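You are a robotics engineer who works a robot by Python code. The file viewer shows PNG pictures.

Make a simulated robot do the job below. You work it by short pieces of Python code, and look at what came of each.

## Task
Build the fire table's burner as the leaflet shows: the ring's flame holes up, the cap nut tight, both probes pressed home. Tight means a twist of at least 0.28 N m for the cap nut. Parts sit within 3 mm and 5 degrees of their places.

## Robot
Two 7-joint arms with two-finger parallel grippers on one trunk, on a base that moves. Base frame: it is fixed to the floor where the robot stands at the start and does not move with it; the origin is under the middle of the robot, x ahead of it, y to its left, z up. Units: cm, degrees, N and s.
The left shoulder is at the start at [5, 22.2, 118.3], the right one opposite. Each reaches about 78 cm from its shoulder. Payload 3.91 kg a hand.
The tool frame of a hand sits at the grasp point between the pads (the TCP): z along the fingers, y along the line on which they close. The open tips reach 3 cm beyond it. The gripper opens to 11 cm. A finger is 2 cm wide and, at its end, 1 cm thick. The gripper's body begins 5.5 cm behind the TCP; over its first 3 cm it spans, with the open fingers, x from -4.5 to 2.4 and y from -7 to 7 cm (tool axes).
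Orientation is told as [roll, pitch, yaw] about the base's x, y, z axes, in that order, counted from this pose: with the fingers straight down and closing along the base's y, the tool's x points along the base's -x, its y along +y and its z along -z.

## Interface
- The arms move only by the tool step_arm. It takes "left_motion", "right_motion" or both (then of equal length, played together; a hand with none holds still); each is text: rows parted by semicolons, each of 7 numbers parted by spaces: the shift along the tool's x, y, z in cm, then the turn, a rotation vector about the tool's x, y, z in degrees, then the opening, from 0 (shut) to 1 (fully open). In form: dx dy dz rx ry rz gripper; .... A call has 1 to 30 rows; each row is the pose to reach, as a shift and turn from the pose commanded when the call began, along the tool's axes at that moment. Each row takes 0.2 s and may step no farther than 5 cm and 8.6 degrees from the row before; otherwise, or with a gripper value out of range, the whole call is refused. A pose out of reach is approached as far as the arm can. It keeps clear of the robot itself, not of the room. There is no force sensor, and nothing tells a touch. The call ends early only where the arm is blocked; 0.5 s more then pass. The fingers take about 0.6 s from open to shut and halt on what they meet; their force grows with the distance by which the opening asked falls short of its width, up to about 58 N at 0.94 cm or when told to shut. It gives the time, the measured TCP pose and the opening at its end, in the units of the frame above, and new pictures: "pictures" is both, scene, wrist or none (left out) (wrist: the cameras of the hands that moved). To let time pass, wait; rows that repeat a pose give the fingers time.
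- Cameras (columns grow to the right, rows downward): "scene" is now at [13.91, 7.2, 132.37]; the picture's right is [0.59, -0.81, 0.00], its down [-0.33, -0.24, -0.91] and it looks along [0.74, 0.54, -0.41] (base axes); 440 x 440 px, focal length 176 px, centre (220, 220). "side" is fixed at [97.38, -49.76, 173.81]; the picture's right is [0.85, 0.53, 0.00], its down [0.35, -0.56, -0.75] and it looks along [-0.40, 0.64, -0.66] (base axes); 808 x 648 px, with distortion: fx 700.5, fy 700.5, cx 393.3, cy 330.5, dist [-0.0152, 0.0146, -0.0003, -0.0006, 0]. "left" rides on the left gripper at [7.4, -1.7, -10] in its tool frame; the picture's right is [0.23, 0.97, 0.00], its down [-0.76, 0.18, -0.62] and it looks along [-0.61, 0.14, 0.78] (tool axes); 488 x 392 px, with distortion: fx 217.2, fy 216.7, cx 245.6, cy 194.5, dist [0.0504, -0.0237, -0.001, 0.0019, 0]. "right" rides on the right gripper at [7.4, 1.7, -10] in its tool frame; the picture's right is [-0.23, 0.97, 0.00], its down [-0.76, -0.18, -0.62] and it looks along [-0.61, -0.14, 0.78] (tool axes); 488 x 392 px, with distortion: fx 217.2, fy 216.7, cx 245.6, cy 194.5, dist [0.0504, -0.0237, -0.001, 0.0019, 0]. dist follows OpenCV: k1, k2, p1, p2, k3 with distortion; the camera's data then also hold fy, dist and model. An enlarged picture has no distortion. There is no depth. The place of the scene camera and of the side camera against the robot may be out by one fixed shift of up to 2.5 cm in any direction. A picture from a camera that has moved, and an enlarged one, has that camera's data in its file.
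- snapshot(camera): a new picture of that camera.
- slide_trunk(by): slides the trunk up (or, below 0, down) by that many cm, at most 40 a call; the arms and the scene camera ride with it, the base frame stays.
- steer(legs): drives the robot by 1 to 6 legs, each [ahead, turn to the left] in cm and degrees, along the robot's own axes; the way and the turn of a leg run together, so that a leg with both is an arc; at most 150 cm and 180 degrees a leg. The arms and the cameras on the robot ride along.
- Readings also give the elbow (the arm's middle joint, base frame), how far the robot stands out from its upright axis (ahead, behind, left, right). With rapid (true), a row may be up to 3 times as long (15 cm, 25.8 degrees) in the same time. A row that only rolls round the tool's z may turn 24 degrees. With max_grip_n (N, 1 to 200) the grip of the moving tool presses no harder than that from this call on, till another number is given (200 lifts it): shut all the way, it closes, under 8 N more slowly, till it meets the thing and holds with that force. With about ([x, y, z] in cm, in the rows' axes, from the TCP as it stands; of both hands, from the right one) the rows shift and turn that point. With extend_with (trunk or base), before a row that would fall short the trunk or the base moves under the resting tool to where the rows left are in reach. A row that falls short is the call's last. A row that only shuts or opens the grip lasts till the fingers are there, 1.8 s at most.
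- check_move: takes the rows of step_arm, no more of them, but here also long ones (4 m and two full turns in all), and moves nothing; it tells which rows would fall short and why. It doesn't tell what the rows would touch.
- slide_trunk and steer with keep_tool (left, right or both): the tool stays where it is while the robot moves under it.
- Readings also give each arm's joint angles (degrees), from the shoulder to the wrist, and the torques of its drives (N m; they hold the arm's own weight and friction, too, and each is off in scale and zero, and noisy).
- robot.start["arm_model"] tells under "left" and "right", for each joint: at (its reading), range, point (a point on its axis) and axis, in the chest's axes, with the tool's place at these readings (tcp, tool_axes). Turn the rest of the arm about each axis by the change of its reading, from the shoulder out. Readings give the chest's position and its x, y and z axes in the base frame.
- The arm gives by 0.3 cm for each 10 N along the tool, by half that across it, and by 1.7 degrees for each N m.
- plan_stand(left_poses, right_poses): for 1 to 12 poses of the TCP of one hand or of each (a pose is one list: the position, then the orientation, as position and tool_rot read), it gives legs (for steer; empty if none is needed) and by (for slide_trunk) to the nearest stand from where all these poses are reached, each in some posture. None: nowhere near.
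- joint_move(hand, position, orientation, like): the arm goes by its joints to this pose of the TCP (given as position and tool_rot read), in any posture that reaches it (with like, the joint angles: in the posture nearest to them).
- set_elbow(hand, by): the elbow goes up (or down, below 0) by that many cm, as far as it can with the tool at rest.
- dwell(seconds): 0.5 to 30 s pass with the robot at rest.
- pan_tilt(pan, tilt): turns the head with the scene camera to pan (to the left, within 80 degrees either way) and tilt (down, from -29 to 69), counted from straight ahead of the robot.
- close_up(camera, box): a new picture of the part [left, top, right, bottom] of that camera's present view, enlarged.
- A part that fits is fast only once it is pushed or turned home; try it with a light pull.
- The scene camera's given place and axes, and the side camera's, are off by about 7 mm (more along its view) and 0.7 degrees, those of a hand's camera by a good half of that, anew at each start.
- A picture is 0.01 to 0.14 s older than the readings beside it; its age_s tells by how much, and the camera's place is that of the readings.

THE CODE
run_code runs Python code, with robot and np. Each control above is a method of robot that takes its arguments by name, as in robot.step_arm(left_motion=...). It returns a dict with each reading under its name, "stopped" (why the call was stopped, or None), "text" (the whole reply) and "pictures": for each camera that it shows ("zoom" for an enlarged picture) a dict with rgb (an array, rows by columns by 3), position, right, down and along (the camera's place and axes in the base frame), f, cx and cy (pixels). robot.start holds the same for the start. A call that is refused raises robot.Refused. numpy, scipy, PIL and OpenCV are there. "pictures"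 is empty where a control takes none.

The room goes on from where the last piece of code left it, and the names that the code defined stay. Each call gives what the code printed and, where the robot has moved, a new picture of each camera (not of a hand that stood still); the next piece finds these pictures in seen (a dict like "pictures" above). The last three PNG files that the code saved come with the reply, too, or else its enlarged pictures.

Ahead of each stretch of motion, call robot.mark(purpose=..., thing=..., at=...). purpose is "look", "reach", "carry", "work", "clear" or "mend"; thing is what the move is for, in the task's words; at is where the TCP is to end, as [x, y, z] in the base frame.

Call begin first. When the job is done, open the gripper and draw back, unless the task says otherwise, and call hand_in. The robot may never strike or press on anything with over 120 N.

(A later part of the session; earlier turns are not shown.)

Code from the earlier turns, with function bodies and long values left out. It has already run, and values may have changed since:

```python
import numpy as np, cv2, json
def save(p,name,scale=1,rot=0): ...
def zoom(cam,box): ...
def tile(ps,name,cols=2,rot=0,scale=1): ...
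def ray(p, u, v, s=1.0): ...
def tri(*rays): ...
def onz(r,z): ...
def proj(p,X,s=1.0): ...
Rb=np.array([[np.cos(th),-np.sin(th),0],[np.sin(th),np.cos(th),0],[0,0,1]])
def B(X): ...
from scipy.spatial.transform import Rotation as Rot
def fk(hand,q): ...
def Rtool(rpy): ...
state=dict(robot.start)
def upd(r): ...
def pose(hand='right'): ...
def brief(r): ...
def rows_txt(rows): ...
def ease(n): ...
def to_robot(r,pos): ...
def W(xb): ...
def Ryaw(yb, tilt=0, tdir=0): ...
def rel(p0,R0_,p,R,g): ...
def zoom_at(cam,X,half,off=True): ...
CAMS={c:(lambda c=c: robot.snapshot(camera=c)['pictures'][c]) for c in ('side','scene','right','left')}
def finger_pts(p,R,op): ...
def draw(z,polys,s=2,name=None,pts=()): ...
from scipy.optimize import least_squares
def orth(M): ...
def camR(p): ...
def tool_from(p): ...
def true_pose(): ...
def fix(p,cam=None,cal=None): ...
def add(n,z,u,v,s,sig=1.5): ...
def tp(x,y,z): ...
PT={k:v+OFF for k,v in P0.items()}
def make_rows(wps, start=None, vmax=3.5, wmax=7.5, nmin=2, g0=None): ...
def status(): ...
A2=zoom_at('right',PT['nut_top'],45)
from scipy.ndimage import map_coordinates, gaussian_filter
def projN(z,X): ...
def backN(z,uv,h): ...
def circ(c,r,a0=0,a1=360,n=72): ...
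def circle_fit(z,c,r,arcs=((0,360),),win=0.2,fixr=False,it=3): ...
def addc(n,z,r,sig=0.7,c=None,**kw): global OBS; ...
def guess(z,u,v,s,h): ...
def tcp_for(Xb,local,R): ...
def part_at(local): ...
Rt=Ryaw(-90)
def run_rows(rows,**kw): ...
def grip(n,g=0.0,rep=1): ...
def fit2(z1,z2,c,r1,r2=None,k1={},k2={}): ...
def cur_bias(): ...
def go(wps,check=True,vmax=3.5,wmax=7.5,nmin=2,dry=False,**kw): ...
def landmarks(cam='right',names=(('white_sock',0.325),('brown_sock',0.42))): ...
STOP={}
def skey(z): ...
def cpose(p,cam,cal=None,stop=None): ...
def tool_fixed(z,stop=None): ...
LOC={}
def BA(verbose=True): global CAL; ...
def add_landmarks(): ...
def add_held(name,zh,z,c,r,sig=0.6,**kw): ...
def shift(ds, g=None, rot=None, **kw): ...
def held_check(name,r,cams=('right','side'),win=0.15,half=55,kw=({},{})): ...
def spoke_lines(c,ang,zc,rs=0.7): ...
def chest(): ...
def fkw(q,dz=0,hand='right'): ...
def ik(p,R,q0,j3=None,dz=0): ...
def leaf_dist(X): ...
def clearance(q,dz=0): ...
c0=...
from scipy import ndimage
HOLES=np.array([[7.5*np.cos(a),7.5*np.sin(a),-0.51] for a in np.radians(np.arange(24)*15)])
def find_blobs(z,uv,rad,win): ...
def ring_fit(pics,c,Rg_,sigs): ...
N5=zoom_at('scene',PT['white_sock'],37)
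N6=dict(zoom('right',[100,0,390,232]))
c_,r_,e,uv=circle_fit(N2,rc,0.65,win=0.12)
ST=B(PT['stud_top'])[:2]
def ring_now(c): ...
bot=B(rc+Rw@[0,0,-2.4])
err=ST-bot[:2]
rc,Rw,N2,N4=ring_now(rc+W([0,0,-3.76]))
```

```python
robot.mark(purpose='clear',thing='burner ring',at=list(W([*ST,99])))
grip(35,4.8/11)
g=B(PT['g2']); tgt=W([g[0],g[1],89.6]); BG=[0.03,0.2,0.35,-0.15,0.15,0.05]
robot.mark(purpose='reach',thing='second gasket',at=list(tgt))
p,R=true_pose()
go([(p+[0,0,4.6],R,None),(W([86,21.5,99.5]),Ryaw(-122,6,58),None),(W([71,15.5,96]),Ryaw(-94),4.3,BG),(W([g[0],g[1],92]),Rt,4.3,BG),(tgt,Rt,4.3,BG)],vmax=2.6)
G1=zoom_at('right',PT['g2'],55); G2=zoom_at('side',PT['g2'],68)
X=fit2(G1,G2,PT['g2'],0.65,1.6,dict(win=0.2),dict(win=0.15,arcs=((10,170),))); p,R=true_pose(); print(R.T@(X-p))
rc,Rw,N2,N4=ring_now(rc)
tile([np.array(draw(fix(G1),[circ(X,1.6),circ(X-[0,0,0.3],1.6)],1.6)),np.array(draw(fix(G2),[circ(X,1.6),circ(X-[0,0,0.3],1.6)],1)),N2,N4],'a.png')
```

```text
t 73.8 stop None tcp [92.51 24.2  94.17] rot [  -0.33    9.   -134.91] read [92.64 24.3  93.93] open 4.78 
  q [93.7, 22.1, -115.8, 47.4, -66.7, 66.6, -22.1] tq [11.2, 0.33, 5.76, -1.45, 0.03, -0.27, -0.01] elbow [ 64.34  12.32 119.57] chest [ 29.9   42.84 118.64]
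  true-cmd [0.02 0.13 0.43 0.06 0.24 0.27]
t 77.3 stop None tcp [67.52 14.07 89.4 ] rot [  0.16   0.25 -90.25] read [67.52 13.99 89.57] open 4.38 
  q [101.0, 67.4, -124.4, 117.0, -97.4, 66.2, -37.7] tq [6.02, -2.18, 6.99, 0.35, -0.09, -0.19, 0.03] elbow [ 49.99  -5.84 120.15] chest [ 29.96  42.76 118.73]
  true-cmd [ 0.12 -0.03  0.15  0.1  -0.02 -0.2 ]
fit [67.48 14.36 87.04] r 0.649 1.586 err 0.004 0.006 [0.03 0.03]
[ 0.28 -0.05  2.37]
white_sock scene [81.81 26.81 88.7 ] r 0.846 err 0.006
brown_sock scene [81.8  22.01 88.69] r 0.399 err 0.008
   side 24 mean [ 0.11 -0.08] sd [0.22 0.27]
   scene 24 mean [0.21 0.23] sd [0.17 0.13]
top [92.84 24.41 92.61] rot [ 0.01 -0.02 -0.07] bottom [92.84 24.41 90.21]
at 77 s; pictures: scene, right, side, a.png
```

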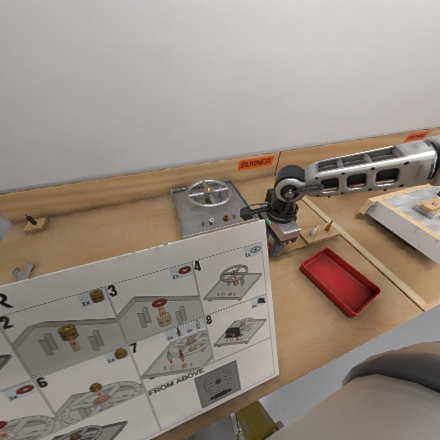

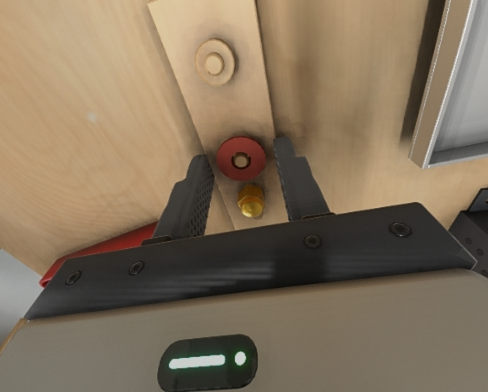

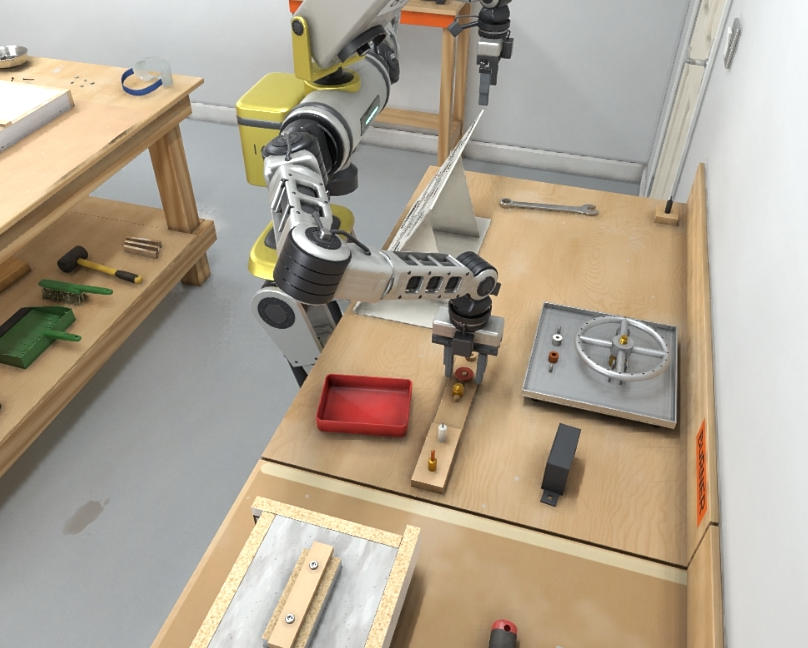

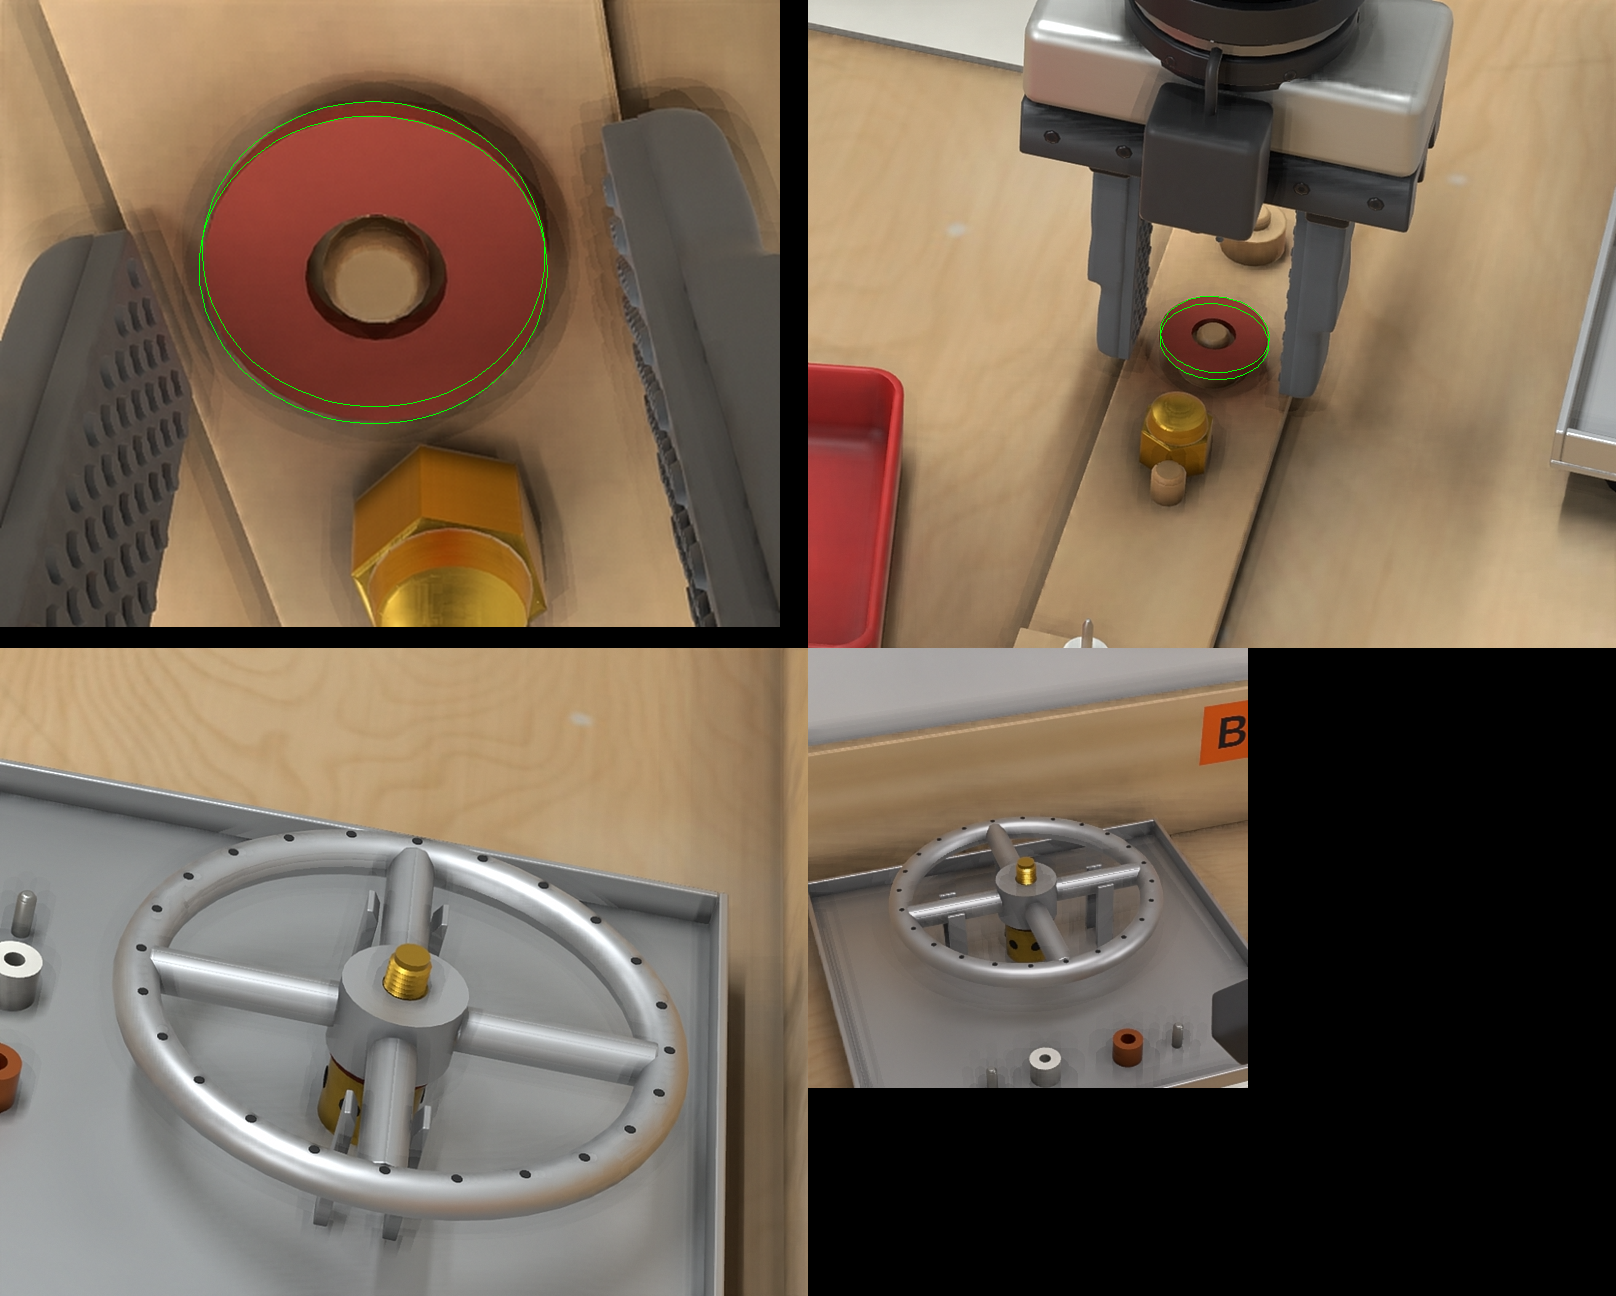

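```python
NU1=zoom_at('right',PT['nut_top']-[0,0,1],45); NU2=zoom_at('side',PT['nut_top']-[0,0,1],68)
shift([[-0.03,0.2,0.08],[-0.03,0.2,0.08]],g=[3.9/11,3.7/11])
grip(12)
p,R=true_pose(); G1=zoom_at('right',PT['g2'],55); G2=zoom_at('side',PT['g2'],68)
X=fit2(G1,G2,W([67.46,14.34,87.08]),0.65,1.6,dict(win=0.2),dict(win=0.15,arcs=((30,150),))); loc=R.T@(X-p); print(loc); LOC['gask2']=loc.copy()
assert 2.9<state['right_opening']<3.3
b=B(p); BS=np.array([0.05,0.15,0.15,0,0.2,0.1])
robot.mark(purpose='carry',thing='second gasket',at=list(tcp_for([*ST,93.2],loc,Rt)))
go([(W([b[0],b[1],92.8]),R,None),(W([76,18,97.8]),Rt,None,BS),(W([89,23.5,98.3]),Rt,None,BS),(tcp_for([*ST,94.8],loc,Rt),Rt,None,BS)],vmax=2.8)
p,R,c0,G1,G2=held_check('gask2',0.65)
tile([np.array(draw(fix(z),[circ(c0,1.6),circ(c0,0.65),circ(PT['stud_top'],0.5)],s)) for z,s in ((G1,1.6),(G2,1))],'a.png')
```

```text
t 77.7 stop None tcp [67.54 14.2  89.53] rot [  0.09   0.31 -89.74] read [67.39 14.4  89.49] open 3.84 
  q [101.1, 67.2, -124.3, 117.2, -97.4, 66.4, -37.7] tq [6.44, -2.27, 7.07, 0.68, 0.11, -0.13, 0.05] elbow [ 49.98  -5.44 120.2 ] chest [ 29.94  42.78 118.73]
  true-cmd [ 0.16 -0.1   0.2   0.16  0.06  0.31]
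t 78.7 stop None tcp [67.54 14.2  89.54] rot [  0.09   0.32 -89.73] read [67.39 14.41 89.5 ] open 3.15 
  q [101.1, 67.1, -124.3, 117.2, -97.4, 66.4, -37.7] tq [6.09, -1.92, 6.97, 0.62, -0.05, -0.21, 0.02] elbow [ 49.98  -5.44 120.2 ] chest [ 29.94  42.77 118.73]
  true-cmd [ 0.16 -0.1   0.21  0.17  0.06  0.32]
fit [67.49 14.29 87.12] r 0.648 1.572 err 0.002 0.003 [0.05 0.05]
[ 0.08 -0.05  2.42]
t 81.7 stop None tcp [92.8  24.13 97.22] rot [ -0.05   0.26 -89.64] read [92.76 24.28 97.22] open 3.15 
  q [92.4, 14.7, -108.0, 33.8, -73.8, 82.3, -70.4] tq [12.13, 1.05, 4.25, -1.04, -0.08, -0.24, 0.04] elbow [ 65.4   16.21 119.66] chest [ 29.96  42.79 118.77]
  true-cmd [-0.01 -0.05  0.15  0.26  0.25  0.46]
at 82 s; pictures: scene, right, side, a.png
```

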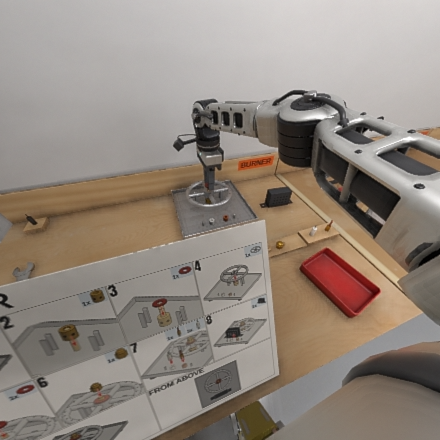

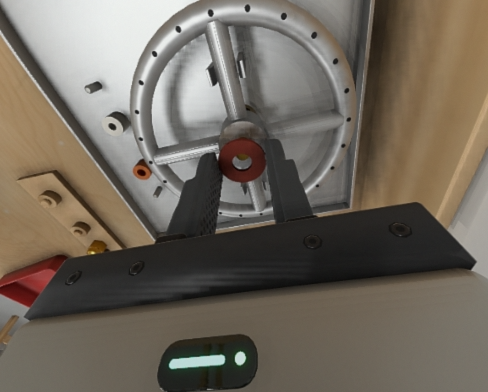

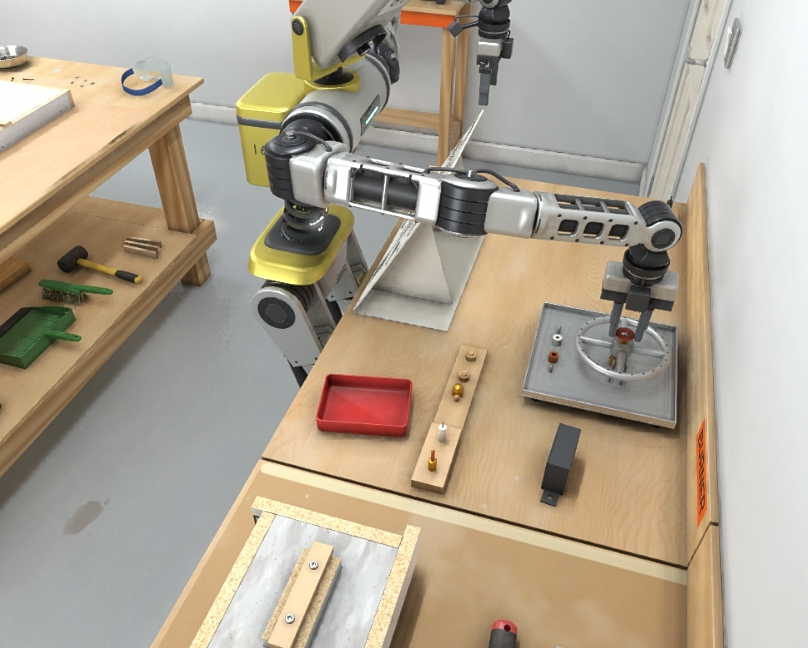

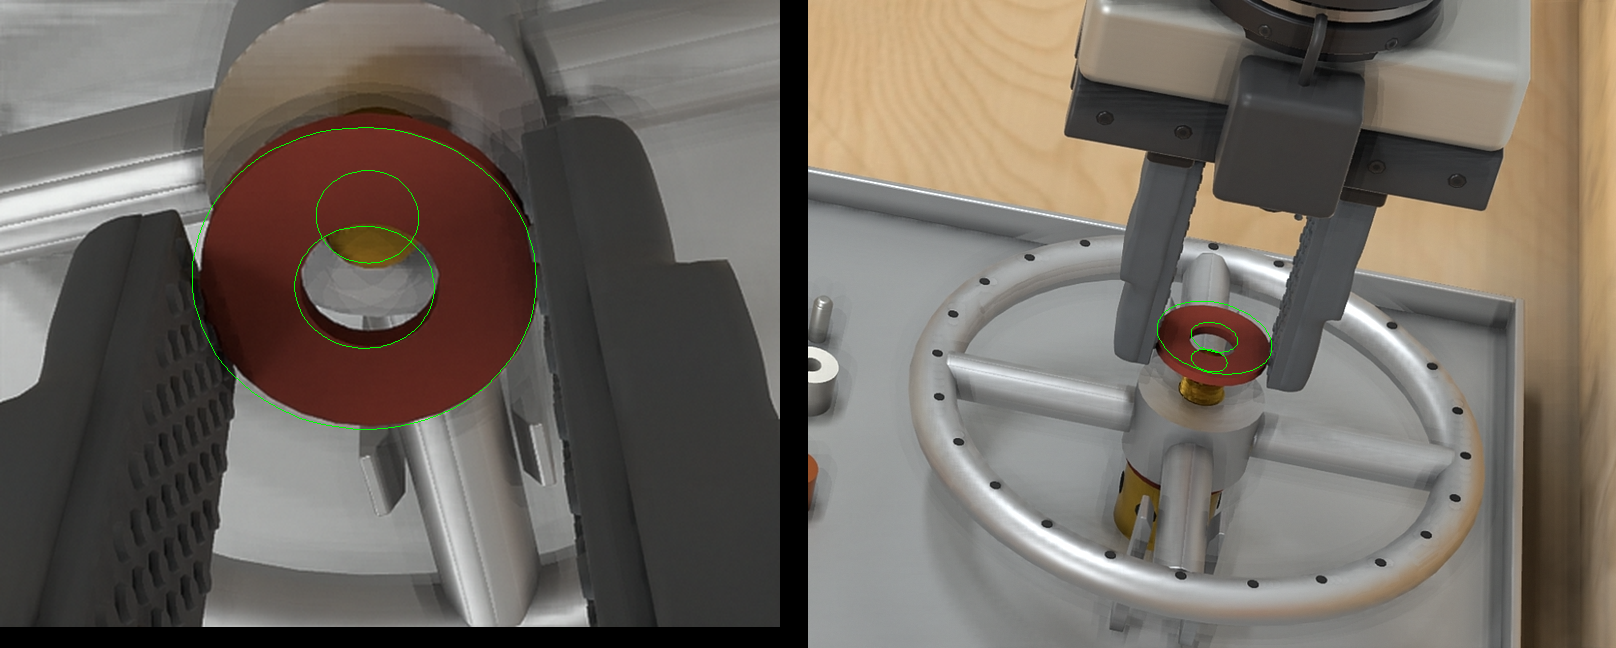

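```python
RING=rc+HOLES@Rw.T; RINGC=rc.copy()
def fix_stop(cam='right',verbose=True):
    if cam=='right':
        p0=CAMS['right'](); uv=np.array([proj(fix(p0,'right'),X) for X in RING]); uv=uv[(uv[:,1]>0)&(uv[:,1]<260)&(uv[:,0]>0)&(uv[:,0]<488)]
        box=[max(0,uv[:,0].min()-15),max(0,uv[:,1].min()-15),min(488,uv[:,0].max()+15),min(392,uv[:,1].max()+15)]
        z=dict(zoom('right',box)); z['cam']='right'
    else: z=zoom_at('scene',RINGC,37)
    k=skey(z); STOP[k]=np.zeros(6)
    for it in range(2):
        zf=fix(z); rad=0.15*z['f']/np.linalg.norm(zf['position']-RINGC); bl=find_blobs(z,projN(zf,RING),rad,int(rad*3.2+3))
        def res(x):
            STOP[k]=x; return np.r_[((projN(fix(z),RING[[b[0] for b in bl]])-np.array([b[1:] for b in bl]))/0.4).ravel(),x/[.2,.2,.2,.1,.1,.1]]
        s=least_squares(res,STOP[k].copy(),loss='soft_l1'); STOP[k]=s.x
    if verbose: print('  stop',cam,len(bl),B(s.x[:3]),B(s.x[3:]),'rms',np.sqrt((s.fun[:-6]**2).mean()).round(2))
    return z
z=fix_stop()
X=fit2(G1,G2,c0+W([0.02,-0.04,-0.06]),0.65,0.65,dict(win=0.12),dict(win=0.1)); p,R=tool_fixed(G1); print(R.T@(X-p),'err',ST-B(X)[:2])
tile([np.array(draw(fix(z),[circ(X,1.6),circ(X,0.65),circ(PT['stud_top'],0.5),circ(RINGC,1.8)],s)) for z,s in ((G1,1.6),(G2,1))],'a.png')
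```

```text
stop right 17 [ 0.18  0.03 -0.08] [-0.03 -0.01 -0.  ] rms 0.29
fit [92.74 24.2  94.66] r 0.65 0.651 err 0.002 0.008 [0. 0.]
[ 0.03 -0.01  2.53] err [0.07 0.21]
at 82 s; pictures: a.png
```

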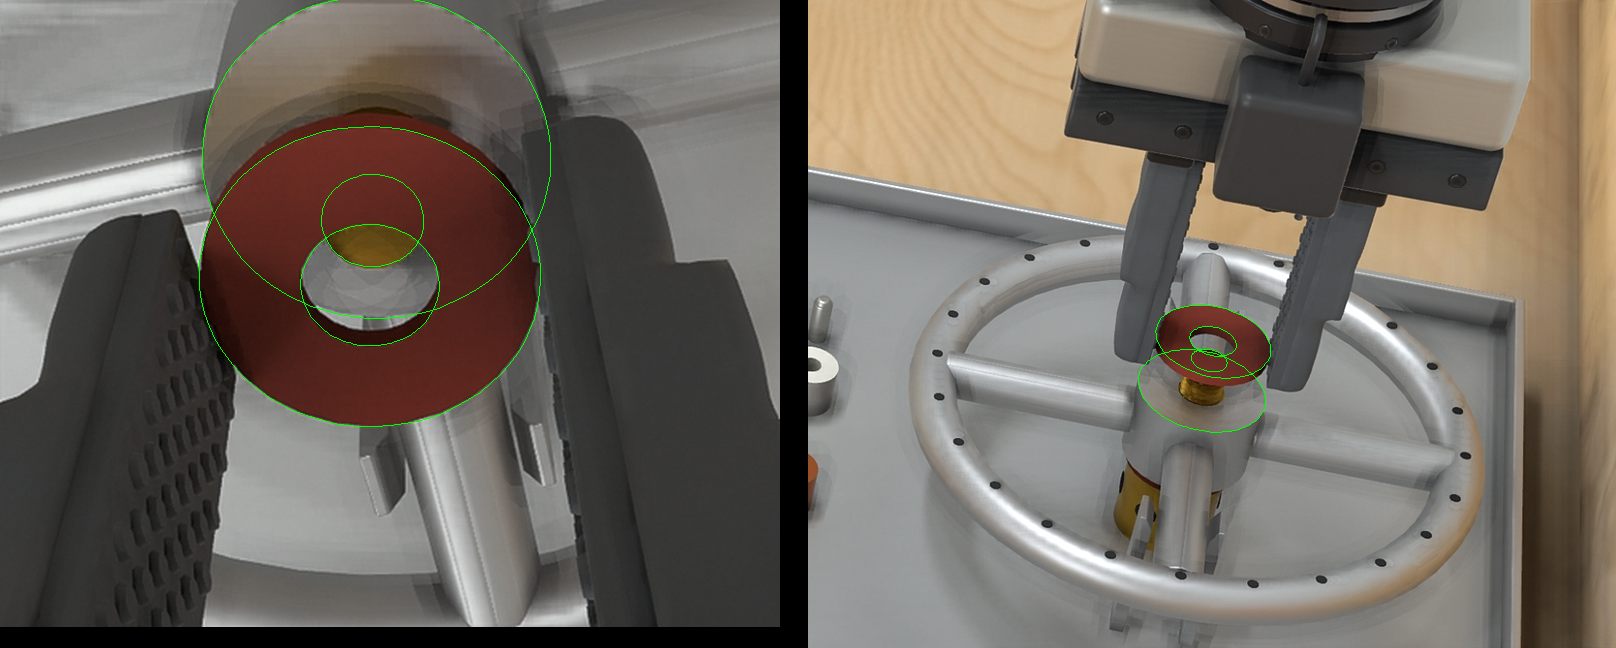

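```python
dx,dy=0.07,0.2
shift([[dx*.7,dy*.7,-0.1],[dx,dy,-0.3],[dx,dy,-0.55],[dx,dy,-0.9],[dx,dy,-1.25],[dx,dy,-1.5]])
LOC['gask2']=R.T@(X-p); fix_stop()
p,R,c0,G1,G2=held_check('gask2',0.65); p,R=tool_fixed(G1); c0=p+R@LOC['gask2']; print(B(c0))
tile([np.array(draw(fix(z),[circ(c0,1.6),circ(PT['stud_top'],0.5)],s)) for z,s in ((G1,1.6),(G2,1))],'a.png')
# the nut, from the earlier pictures
tile([np.array(draw(fix(NU1),[],1.6)),np.array(draw(fix(NU2),[],1))],'b.png')
```

```text
t 83.2 stop None tcp [92.88 24.44 95.71] rot [  0.12   0.33 -89.78] read [92.99 24.45 95.57] open 3.15 
  q [90.7, 13.6, -108.1, 32.0, -74.1, 80.9, -70.9] tq [11.52, -0.33, 4.4, -1.05, -0.01, -0.31, 0.02] elbow [ 64.85  16.7  118.57] chest [ 29.94  42.77 118.77]
  true-cmd [-0.    0.06  0.14  0.33  0.09  0.32]
  stop right 17 [ 0.08 -0.02  0.  ] [ 0.02 -0.05  0.01] rms 0.24
[92.9  24.45 93.18]
at 83 s; pictures: scene, right, side, a.png, b.png
```

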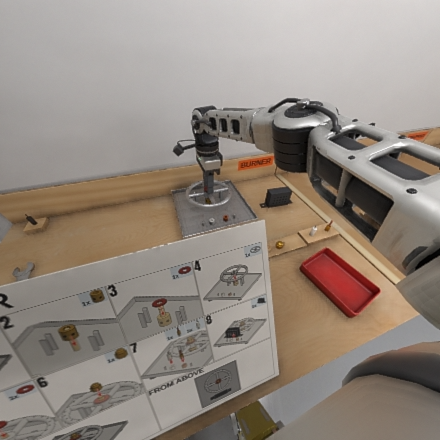

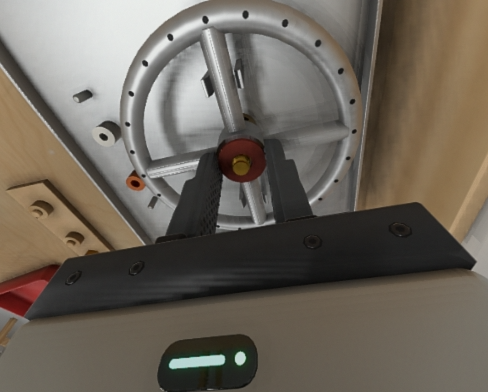

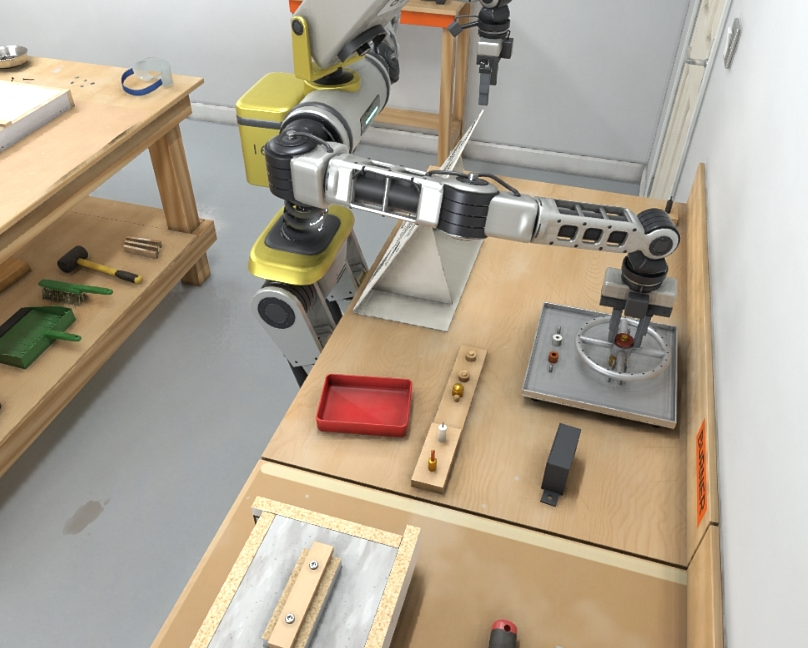

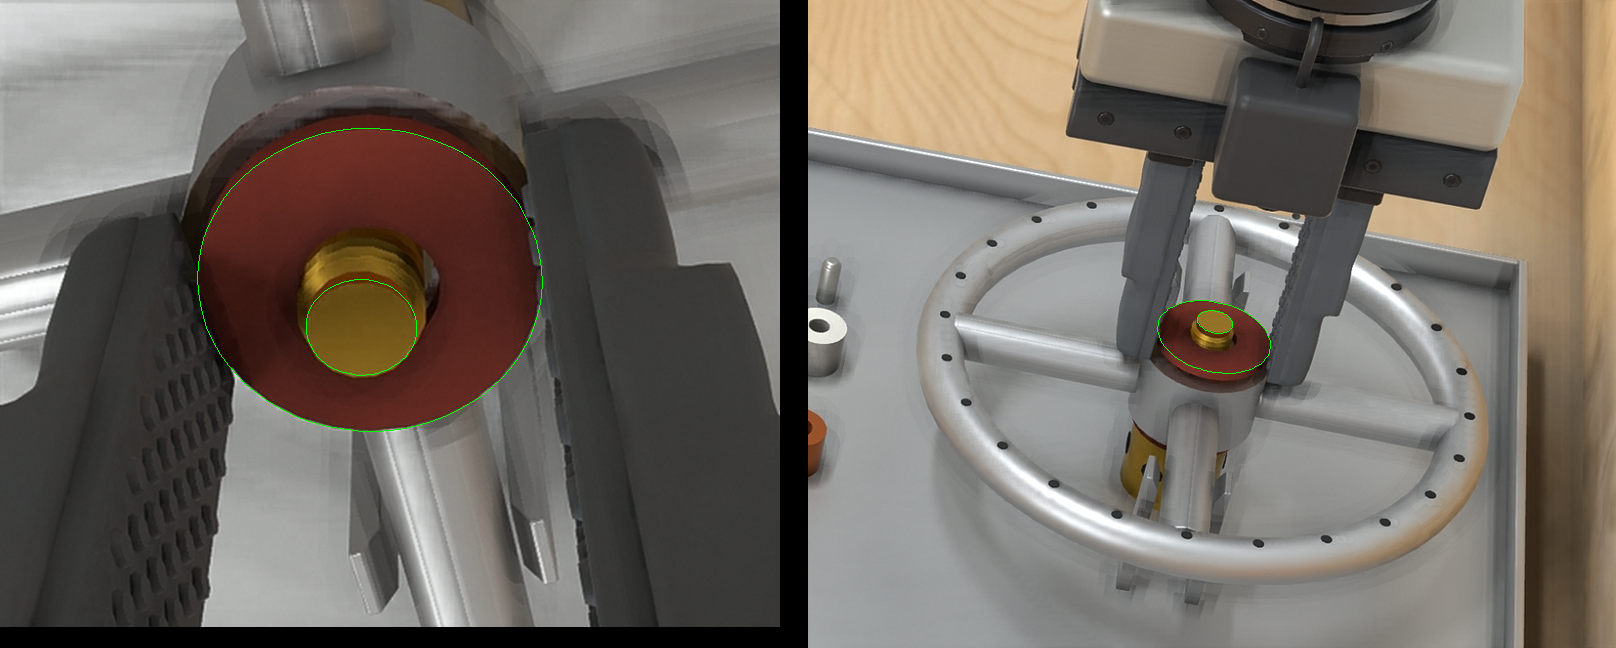

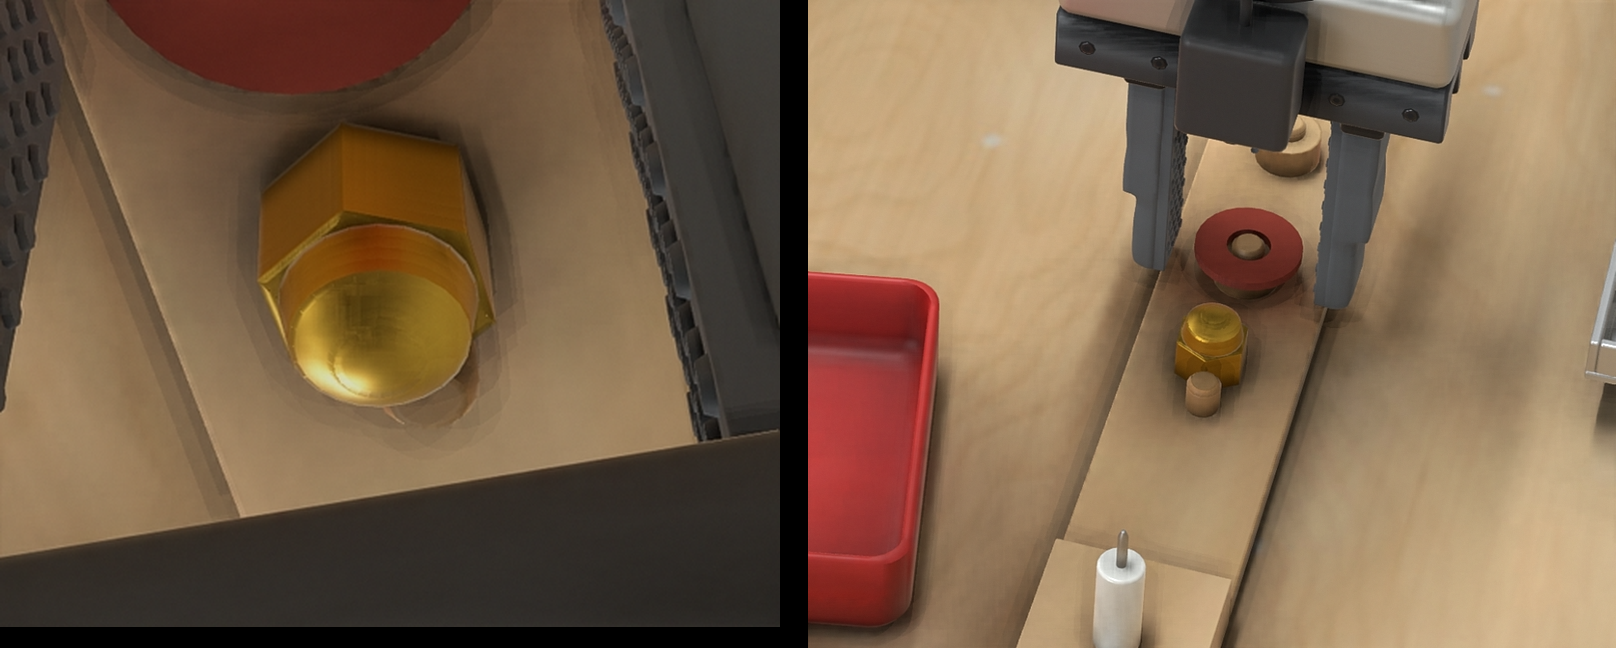

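```python
robot.mark(purpose='clear',thing='second gasket',at=list(W([*ST,98.5])))
grip(12,4.0/11)
def hexpts(c,ang,af):
    a=np.radians(ang+60*np.arange(7)+14.3); return np.array(c)+af/np.sqrt(3)*np.c_[np.cos(a),np.sin(a),0*a]
# corner 0 is the one towards +y'
obsA=[(0,1,A2,976-683,130,1.4),(-1,1,A2,1091-683,168,1.4),(-2,1,A2,1120-683,281,1.4),(-3,1,A2,1048-683,367,1.4),(2,1,A2,944-683,339,1.4),(1,1,A2,903-683,225,1.4),(0,0,A2,984-683,108,1.4),(-1,0,A2,1090-683,140,1.4),
(0,0,NU1,344,124,1.6),(-1,0,NU1,458,144,1.6),(1,0,NU1,262,195,1.6),(0,1,NU1,344,211,1.6),(-1,1,NU1,463,231,1.6),(1,1,NU1,259,281,1.6),(-2,1,NU1,493,320,1.6)]
def res(x):
    out=[]
    for k,top,z,u,v,s in obsA:
        X=hexpts(W([x[0],x[1],x[2]+top*x[3]]),x[4],x[5])[k%6]; out+=list(projN(fix(z),X)[0]*s-[u,v])
    return np.r_[out,(x[2]-85.8)/0.01]
s=least_squares(res,[67.3,10.4,85.8,1.3,90,1.9]); NUT=s.x; print(NUT,np.abs(s.fun).max())
def nut_polys(c,ang,h=None): 
    return [hexpts(c,ang,NUT[5]),hexpts(c+[0,0,NUT[3]],ang,NUT[5])]
c=W(NUT[:3]); print(B(PT['nut_top']))
G2=zoom_at('side',W([*ST,93]),68)
tile([np.array(draw(fix(z),nut_polys(c,NUT[4])+[circ(W([67.4,8.8,86.8]),0.45)],s,pts=[c+[0,0,2.2]])) for z,s in ((NU1,1.6),(NU2,1),(A2,1.6))]+[np.array(draw(fix(G2),[circ(W([*ST,92.91]),1.6)],1))],'a.png')
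```

```text
t 83.7 stop None tcp [92.92 24.37 95.71] rot [ -0.04   0.07 -90.  ] read [92.92 24.48 95.56] open 4.03 
  q [90.6, 13.3, -108.2, 31.6, -74.2, 81.1, -70.7] tq [12.33, 0.68, 4.77, -0.88, 0.06, -0.23, -0.04] elbow [ 65.32  17.32 118.5 ] chest [ 29.94  42.76 118.77]
  true-cmd [ 0.04 -0.01  0.14  0.07  0.24  0.1 ]
[67.29 10.35 85.7   1.19 92.68  1.89] 10.451857289376676
[67.27 10.45 87.83]
at 84 s; pictures: scene, right, side, a.png
```

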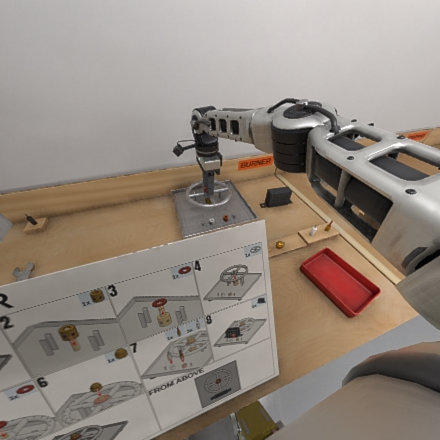

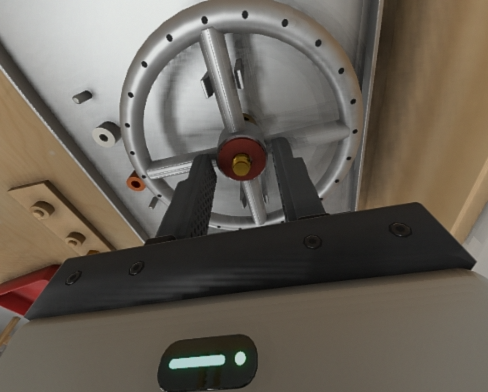

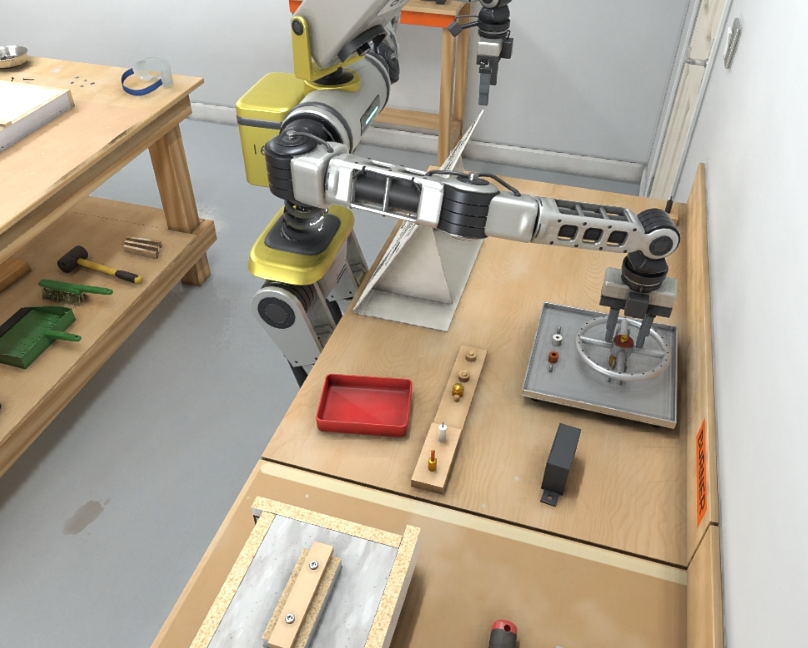

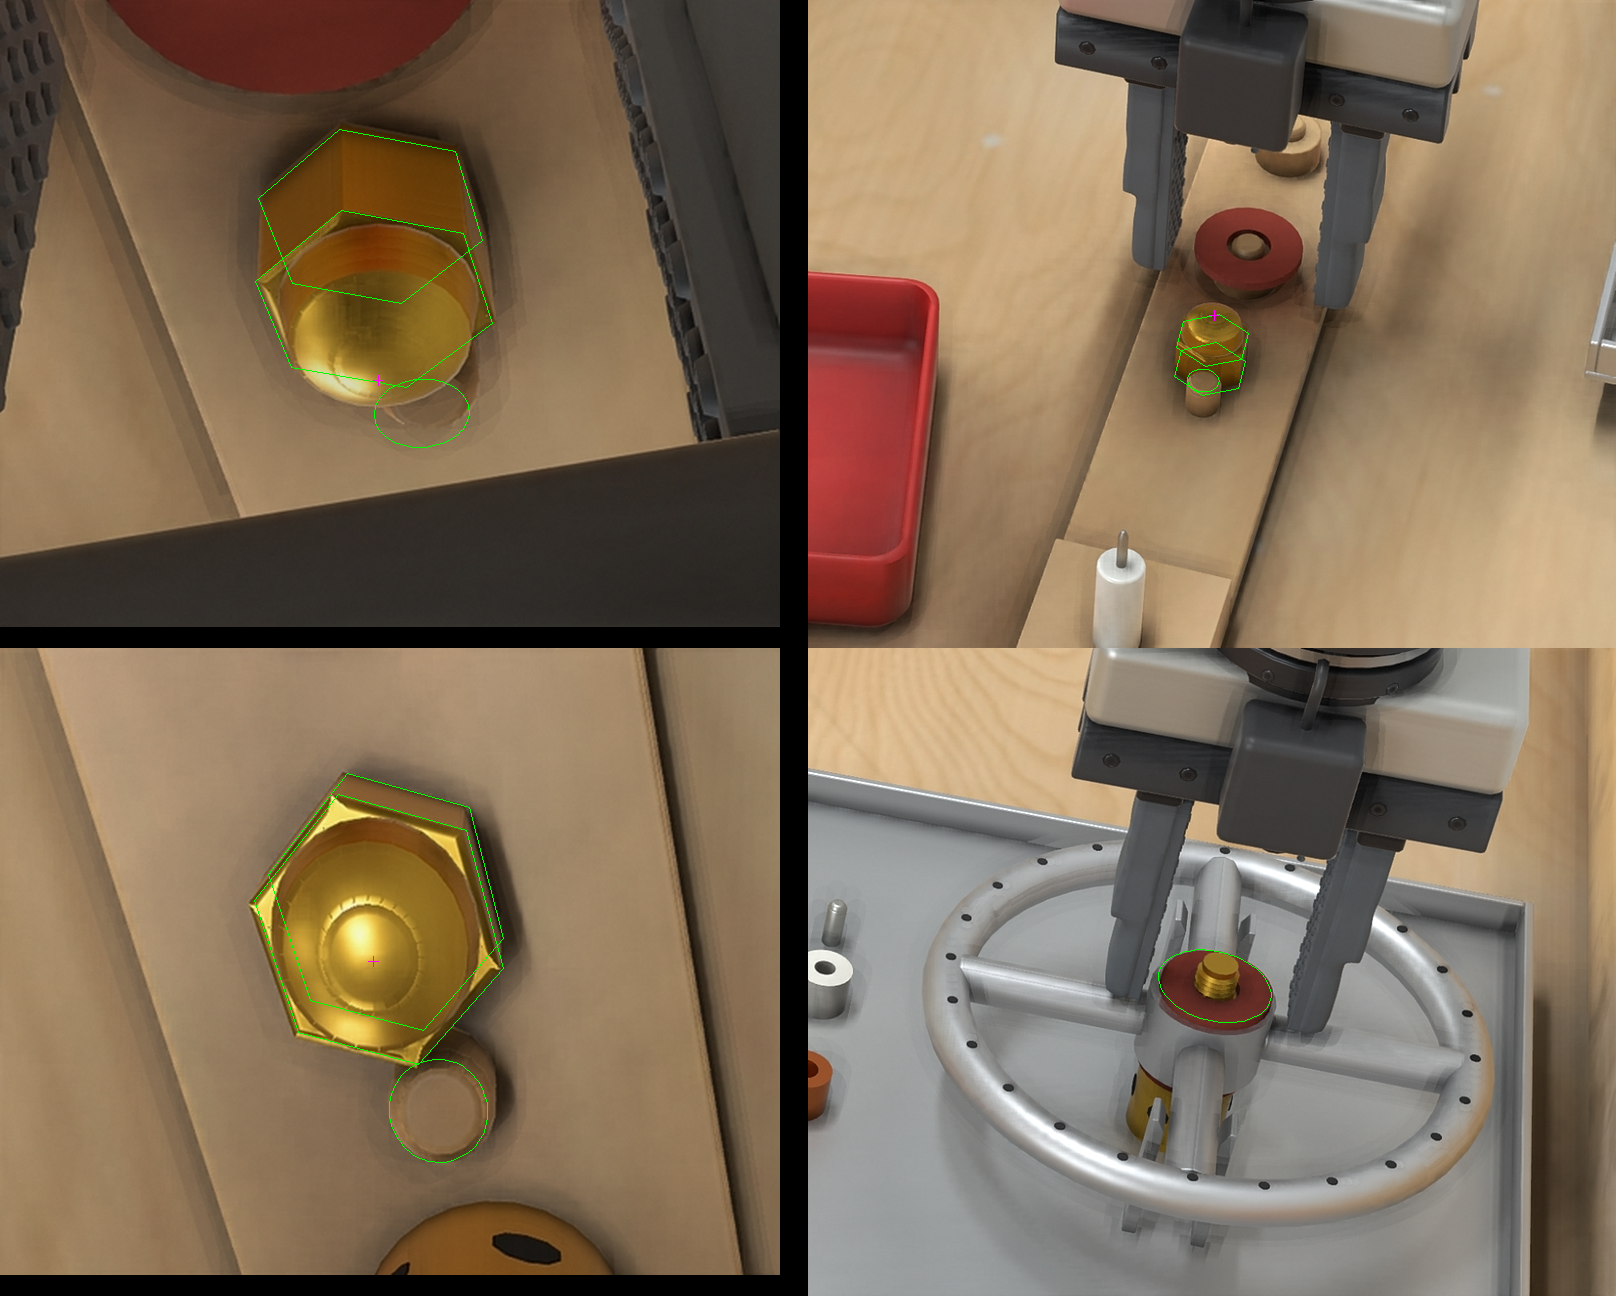

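```python
Rn=Ryaw(-87.3); tgt=W([67.3,10.38,89.15]); BG=[0.1,0.0,0.22,0.05,0.05,0.1]
robot.mark(purpose='reach',thing='cap nut',at=list(tgt))
p,R=true_pose()
go([(p+[0,0,2.4],R,None),(W([86,21,99]),Rt,None),(W([70.5,11.8,95.5]),Rn,3.2,BG),(W([67.3,10.38,92]),Rn,3.2,BG),(tgt,Rn,3.2,BG)],vmax=2.6)
c=W([67.29,10.38,85.8]); NU3=zoom_at('right',c+[0,0,1],45); NU4=zoom_at('side',c+[0,0,1],68); p,R=true_pose()
tile([np.array(draw(fix(z),nut_polys(c,NUT[4])+finger_pts(p,R,state['right_opening']+.14),s,pts=[c+[0,0,2.05]])) for z,s in ((NU3,1.6),(NU4,1))],'a.png')
print(R.T@(c-p))
```

```text
t 87.4 stop None tcp [67.28 10.52 89.08] rot [ -0.08   0.14 -87.14] read [67.23 10.62 89.01] open 3.31 
  q [99.5, 73.1, -123.0, 114.9, -97.8, 67.2, -48.0] tq [5.6, -1.07, 7.2, 0.6, -0.08, -0.11, -0.06] elbow [ 47.    -6.83 119.4 ] chest [ 29.95  42.77 118.77]
  true-cmd [0.08 0.14 0.15 0.18 0.14 0.26]
[-0.15  0.    3.27]
at 87 s; pictures: scene, right, side, a.png
```

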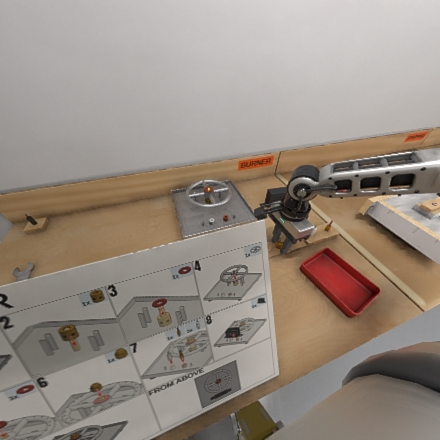

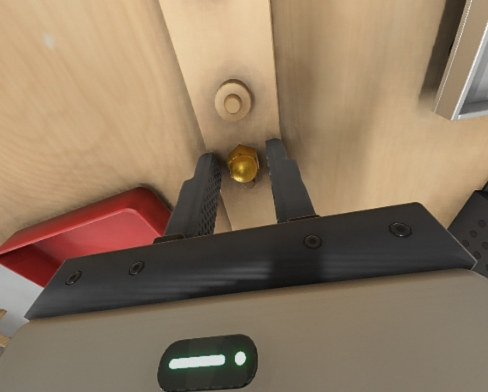

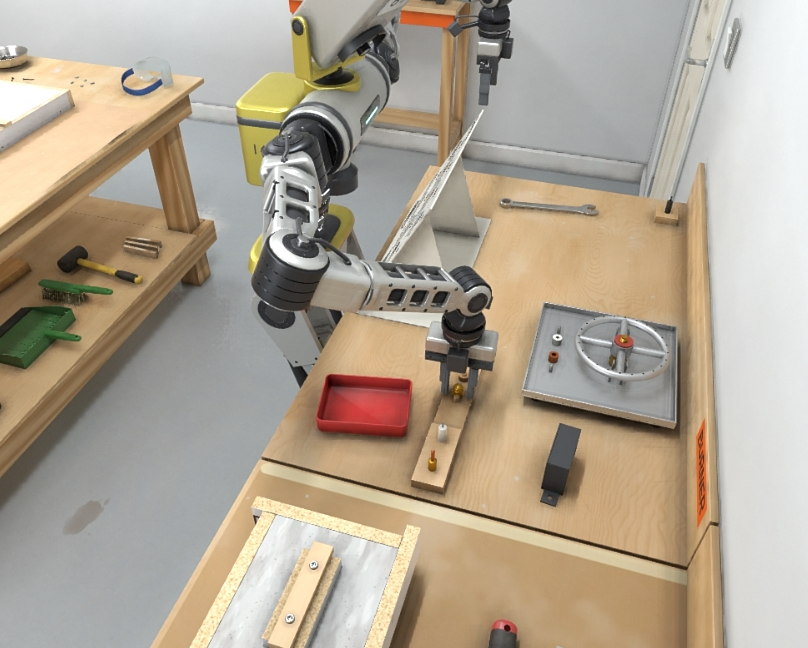

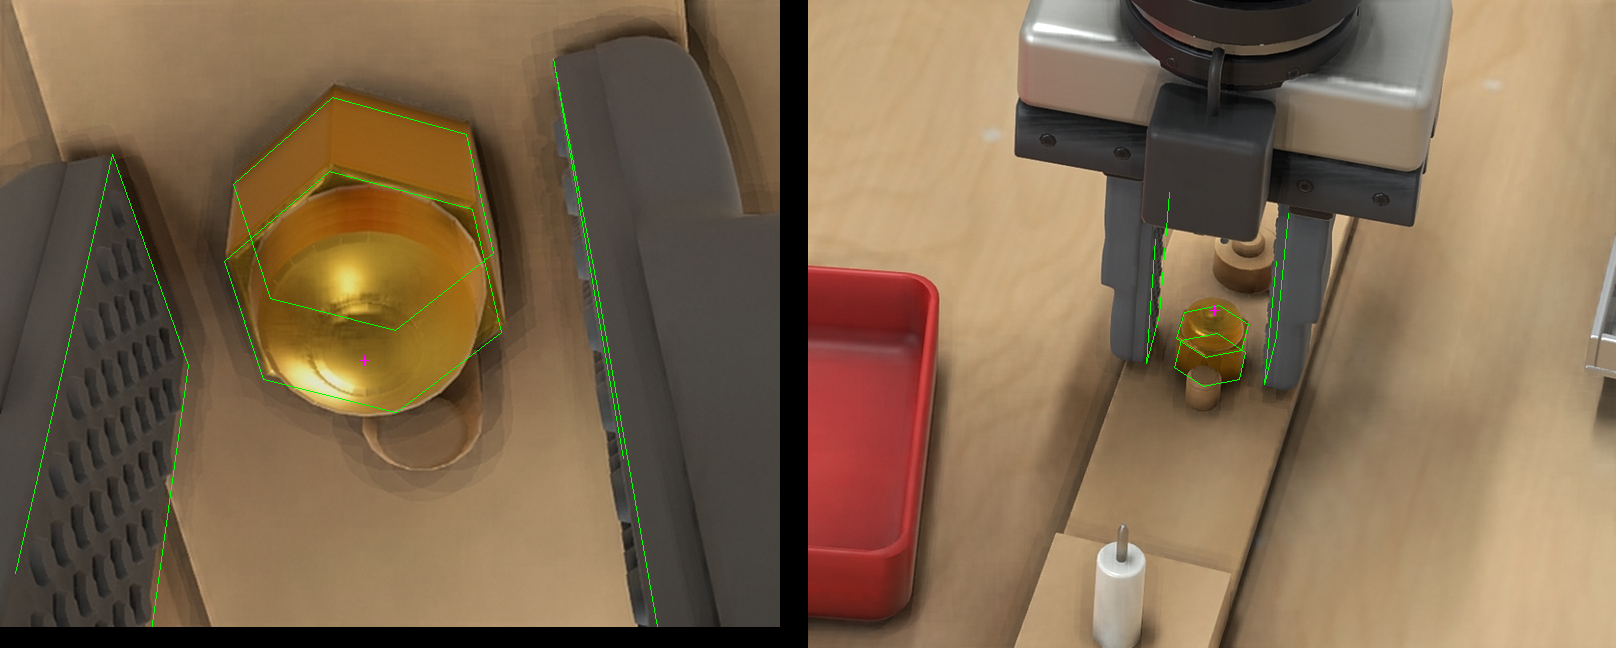

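```python
grip(20)
NU3=zoom_at('right',c+[0,0,1],41); NU4=zoom_at('side',c+[0,0,1],68); p,R=true_pose()
save(NU3,'a.png',2.4); save(NU4['rgb'][230:430,290:530],'b.png',5)
```

```text
t 88.8 stop None tcp [67.16 10.42 89.22] rot [ -0.04   0.12 -87.17] read [67.28 10.34 89.11] open 1.85 
  q [99.6, 73.2, -122.9, 115.0, -97.7, 67.3, -48.1] tq [5.94, -1.56, 7.18, 0.59, -0.02, -0.16, -0.03] elbow [ 46.89  -6.84 119.53] chest [ 29.94  42.77 118.77]
  true-cmd [-0.04  0.04  0.29  0.17  0.1   0.23]
at 89 s; pictures: scene, right, side, a.png, b.png
```

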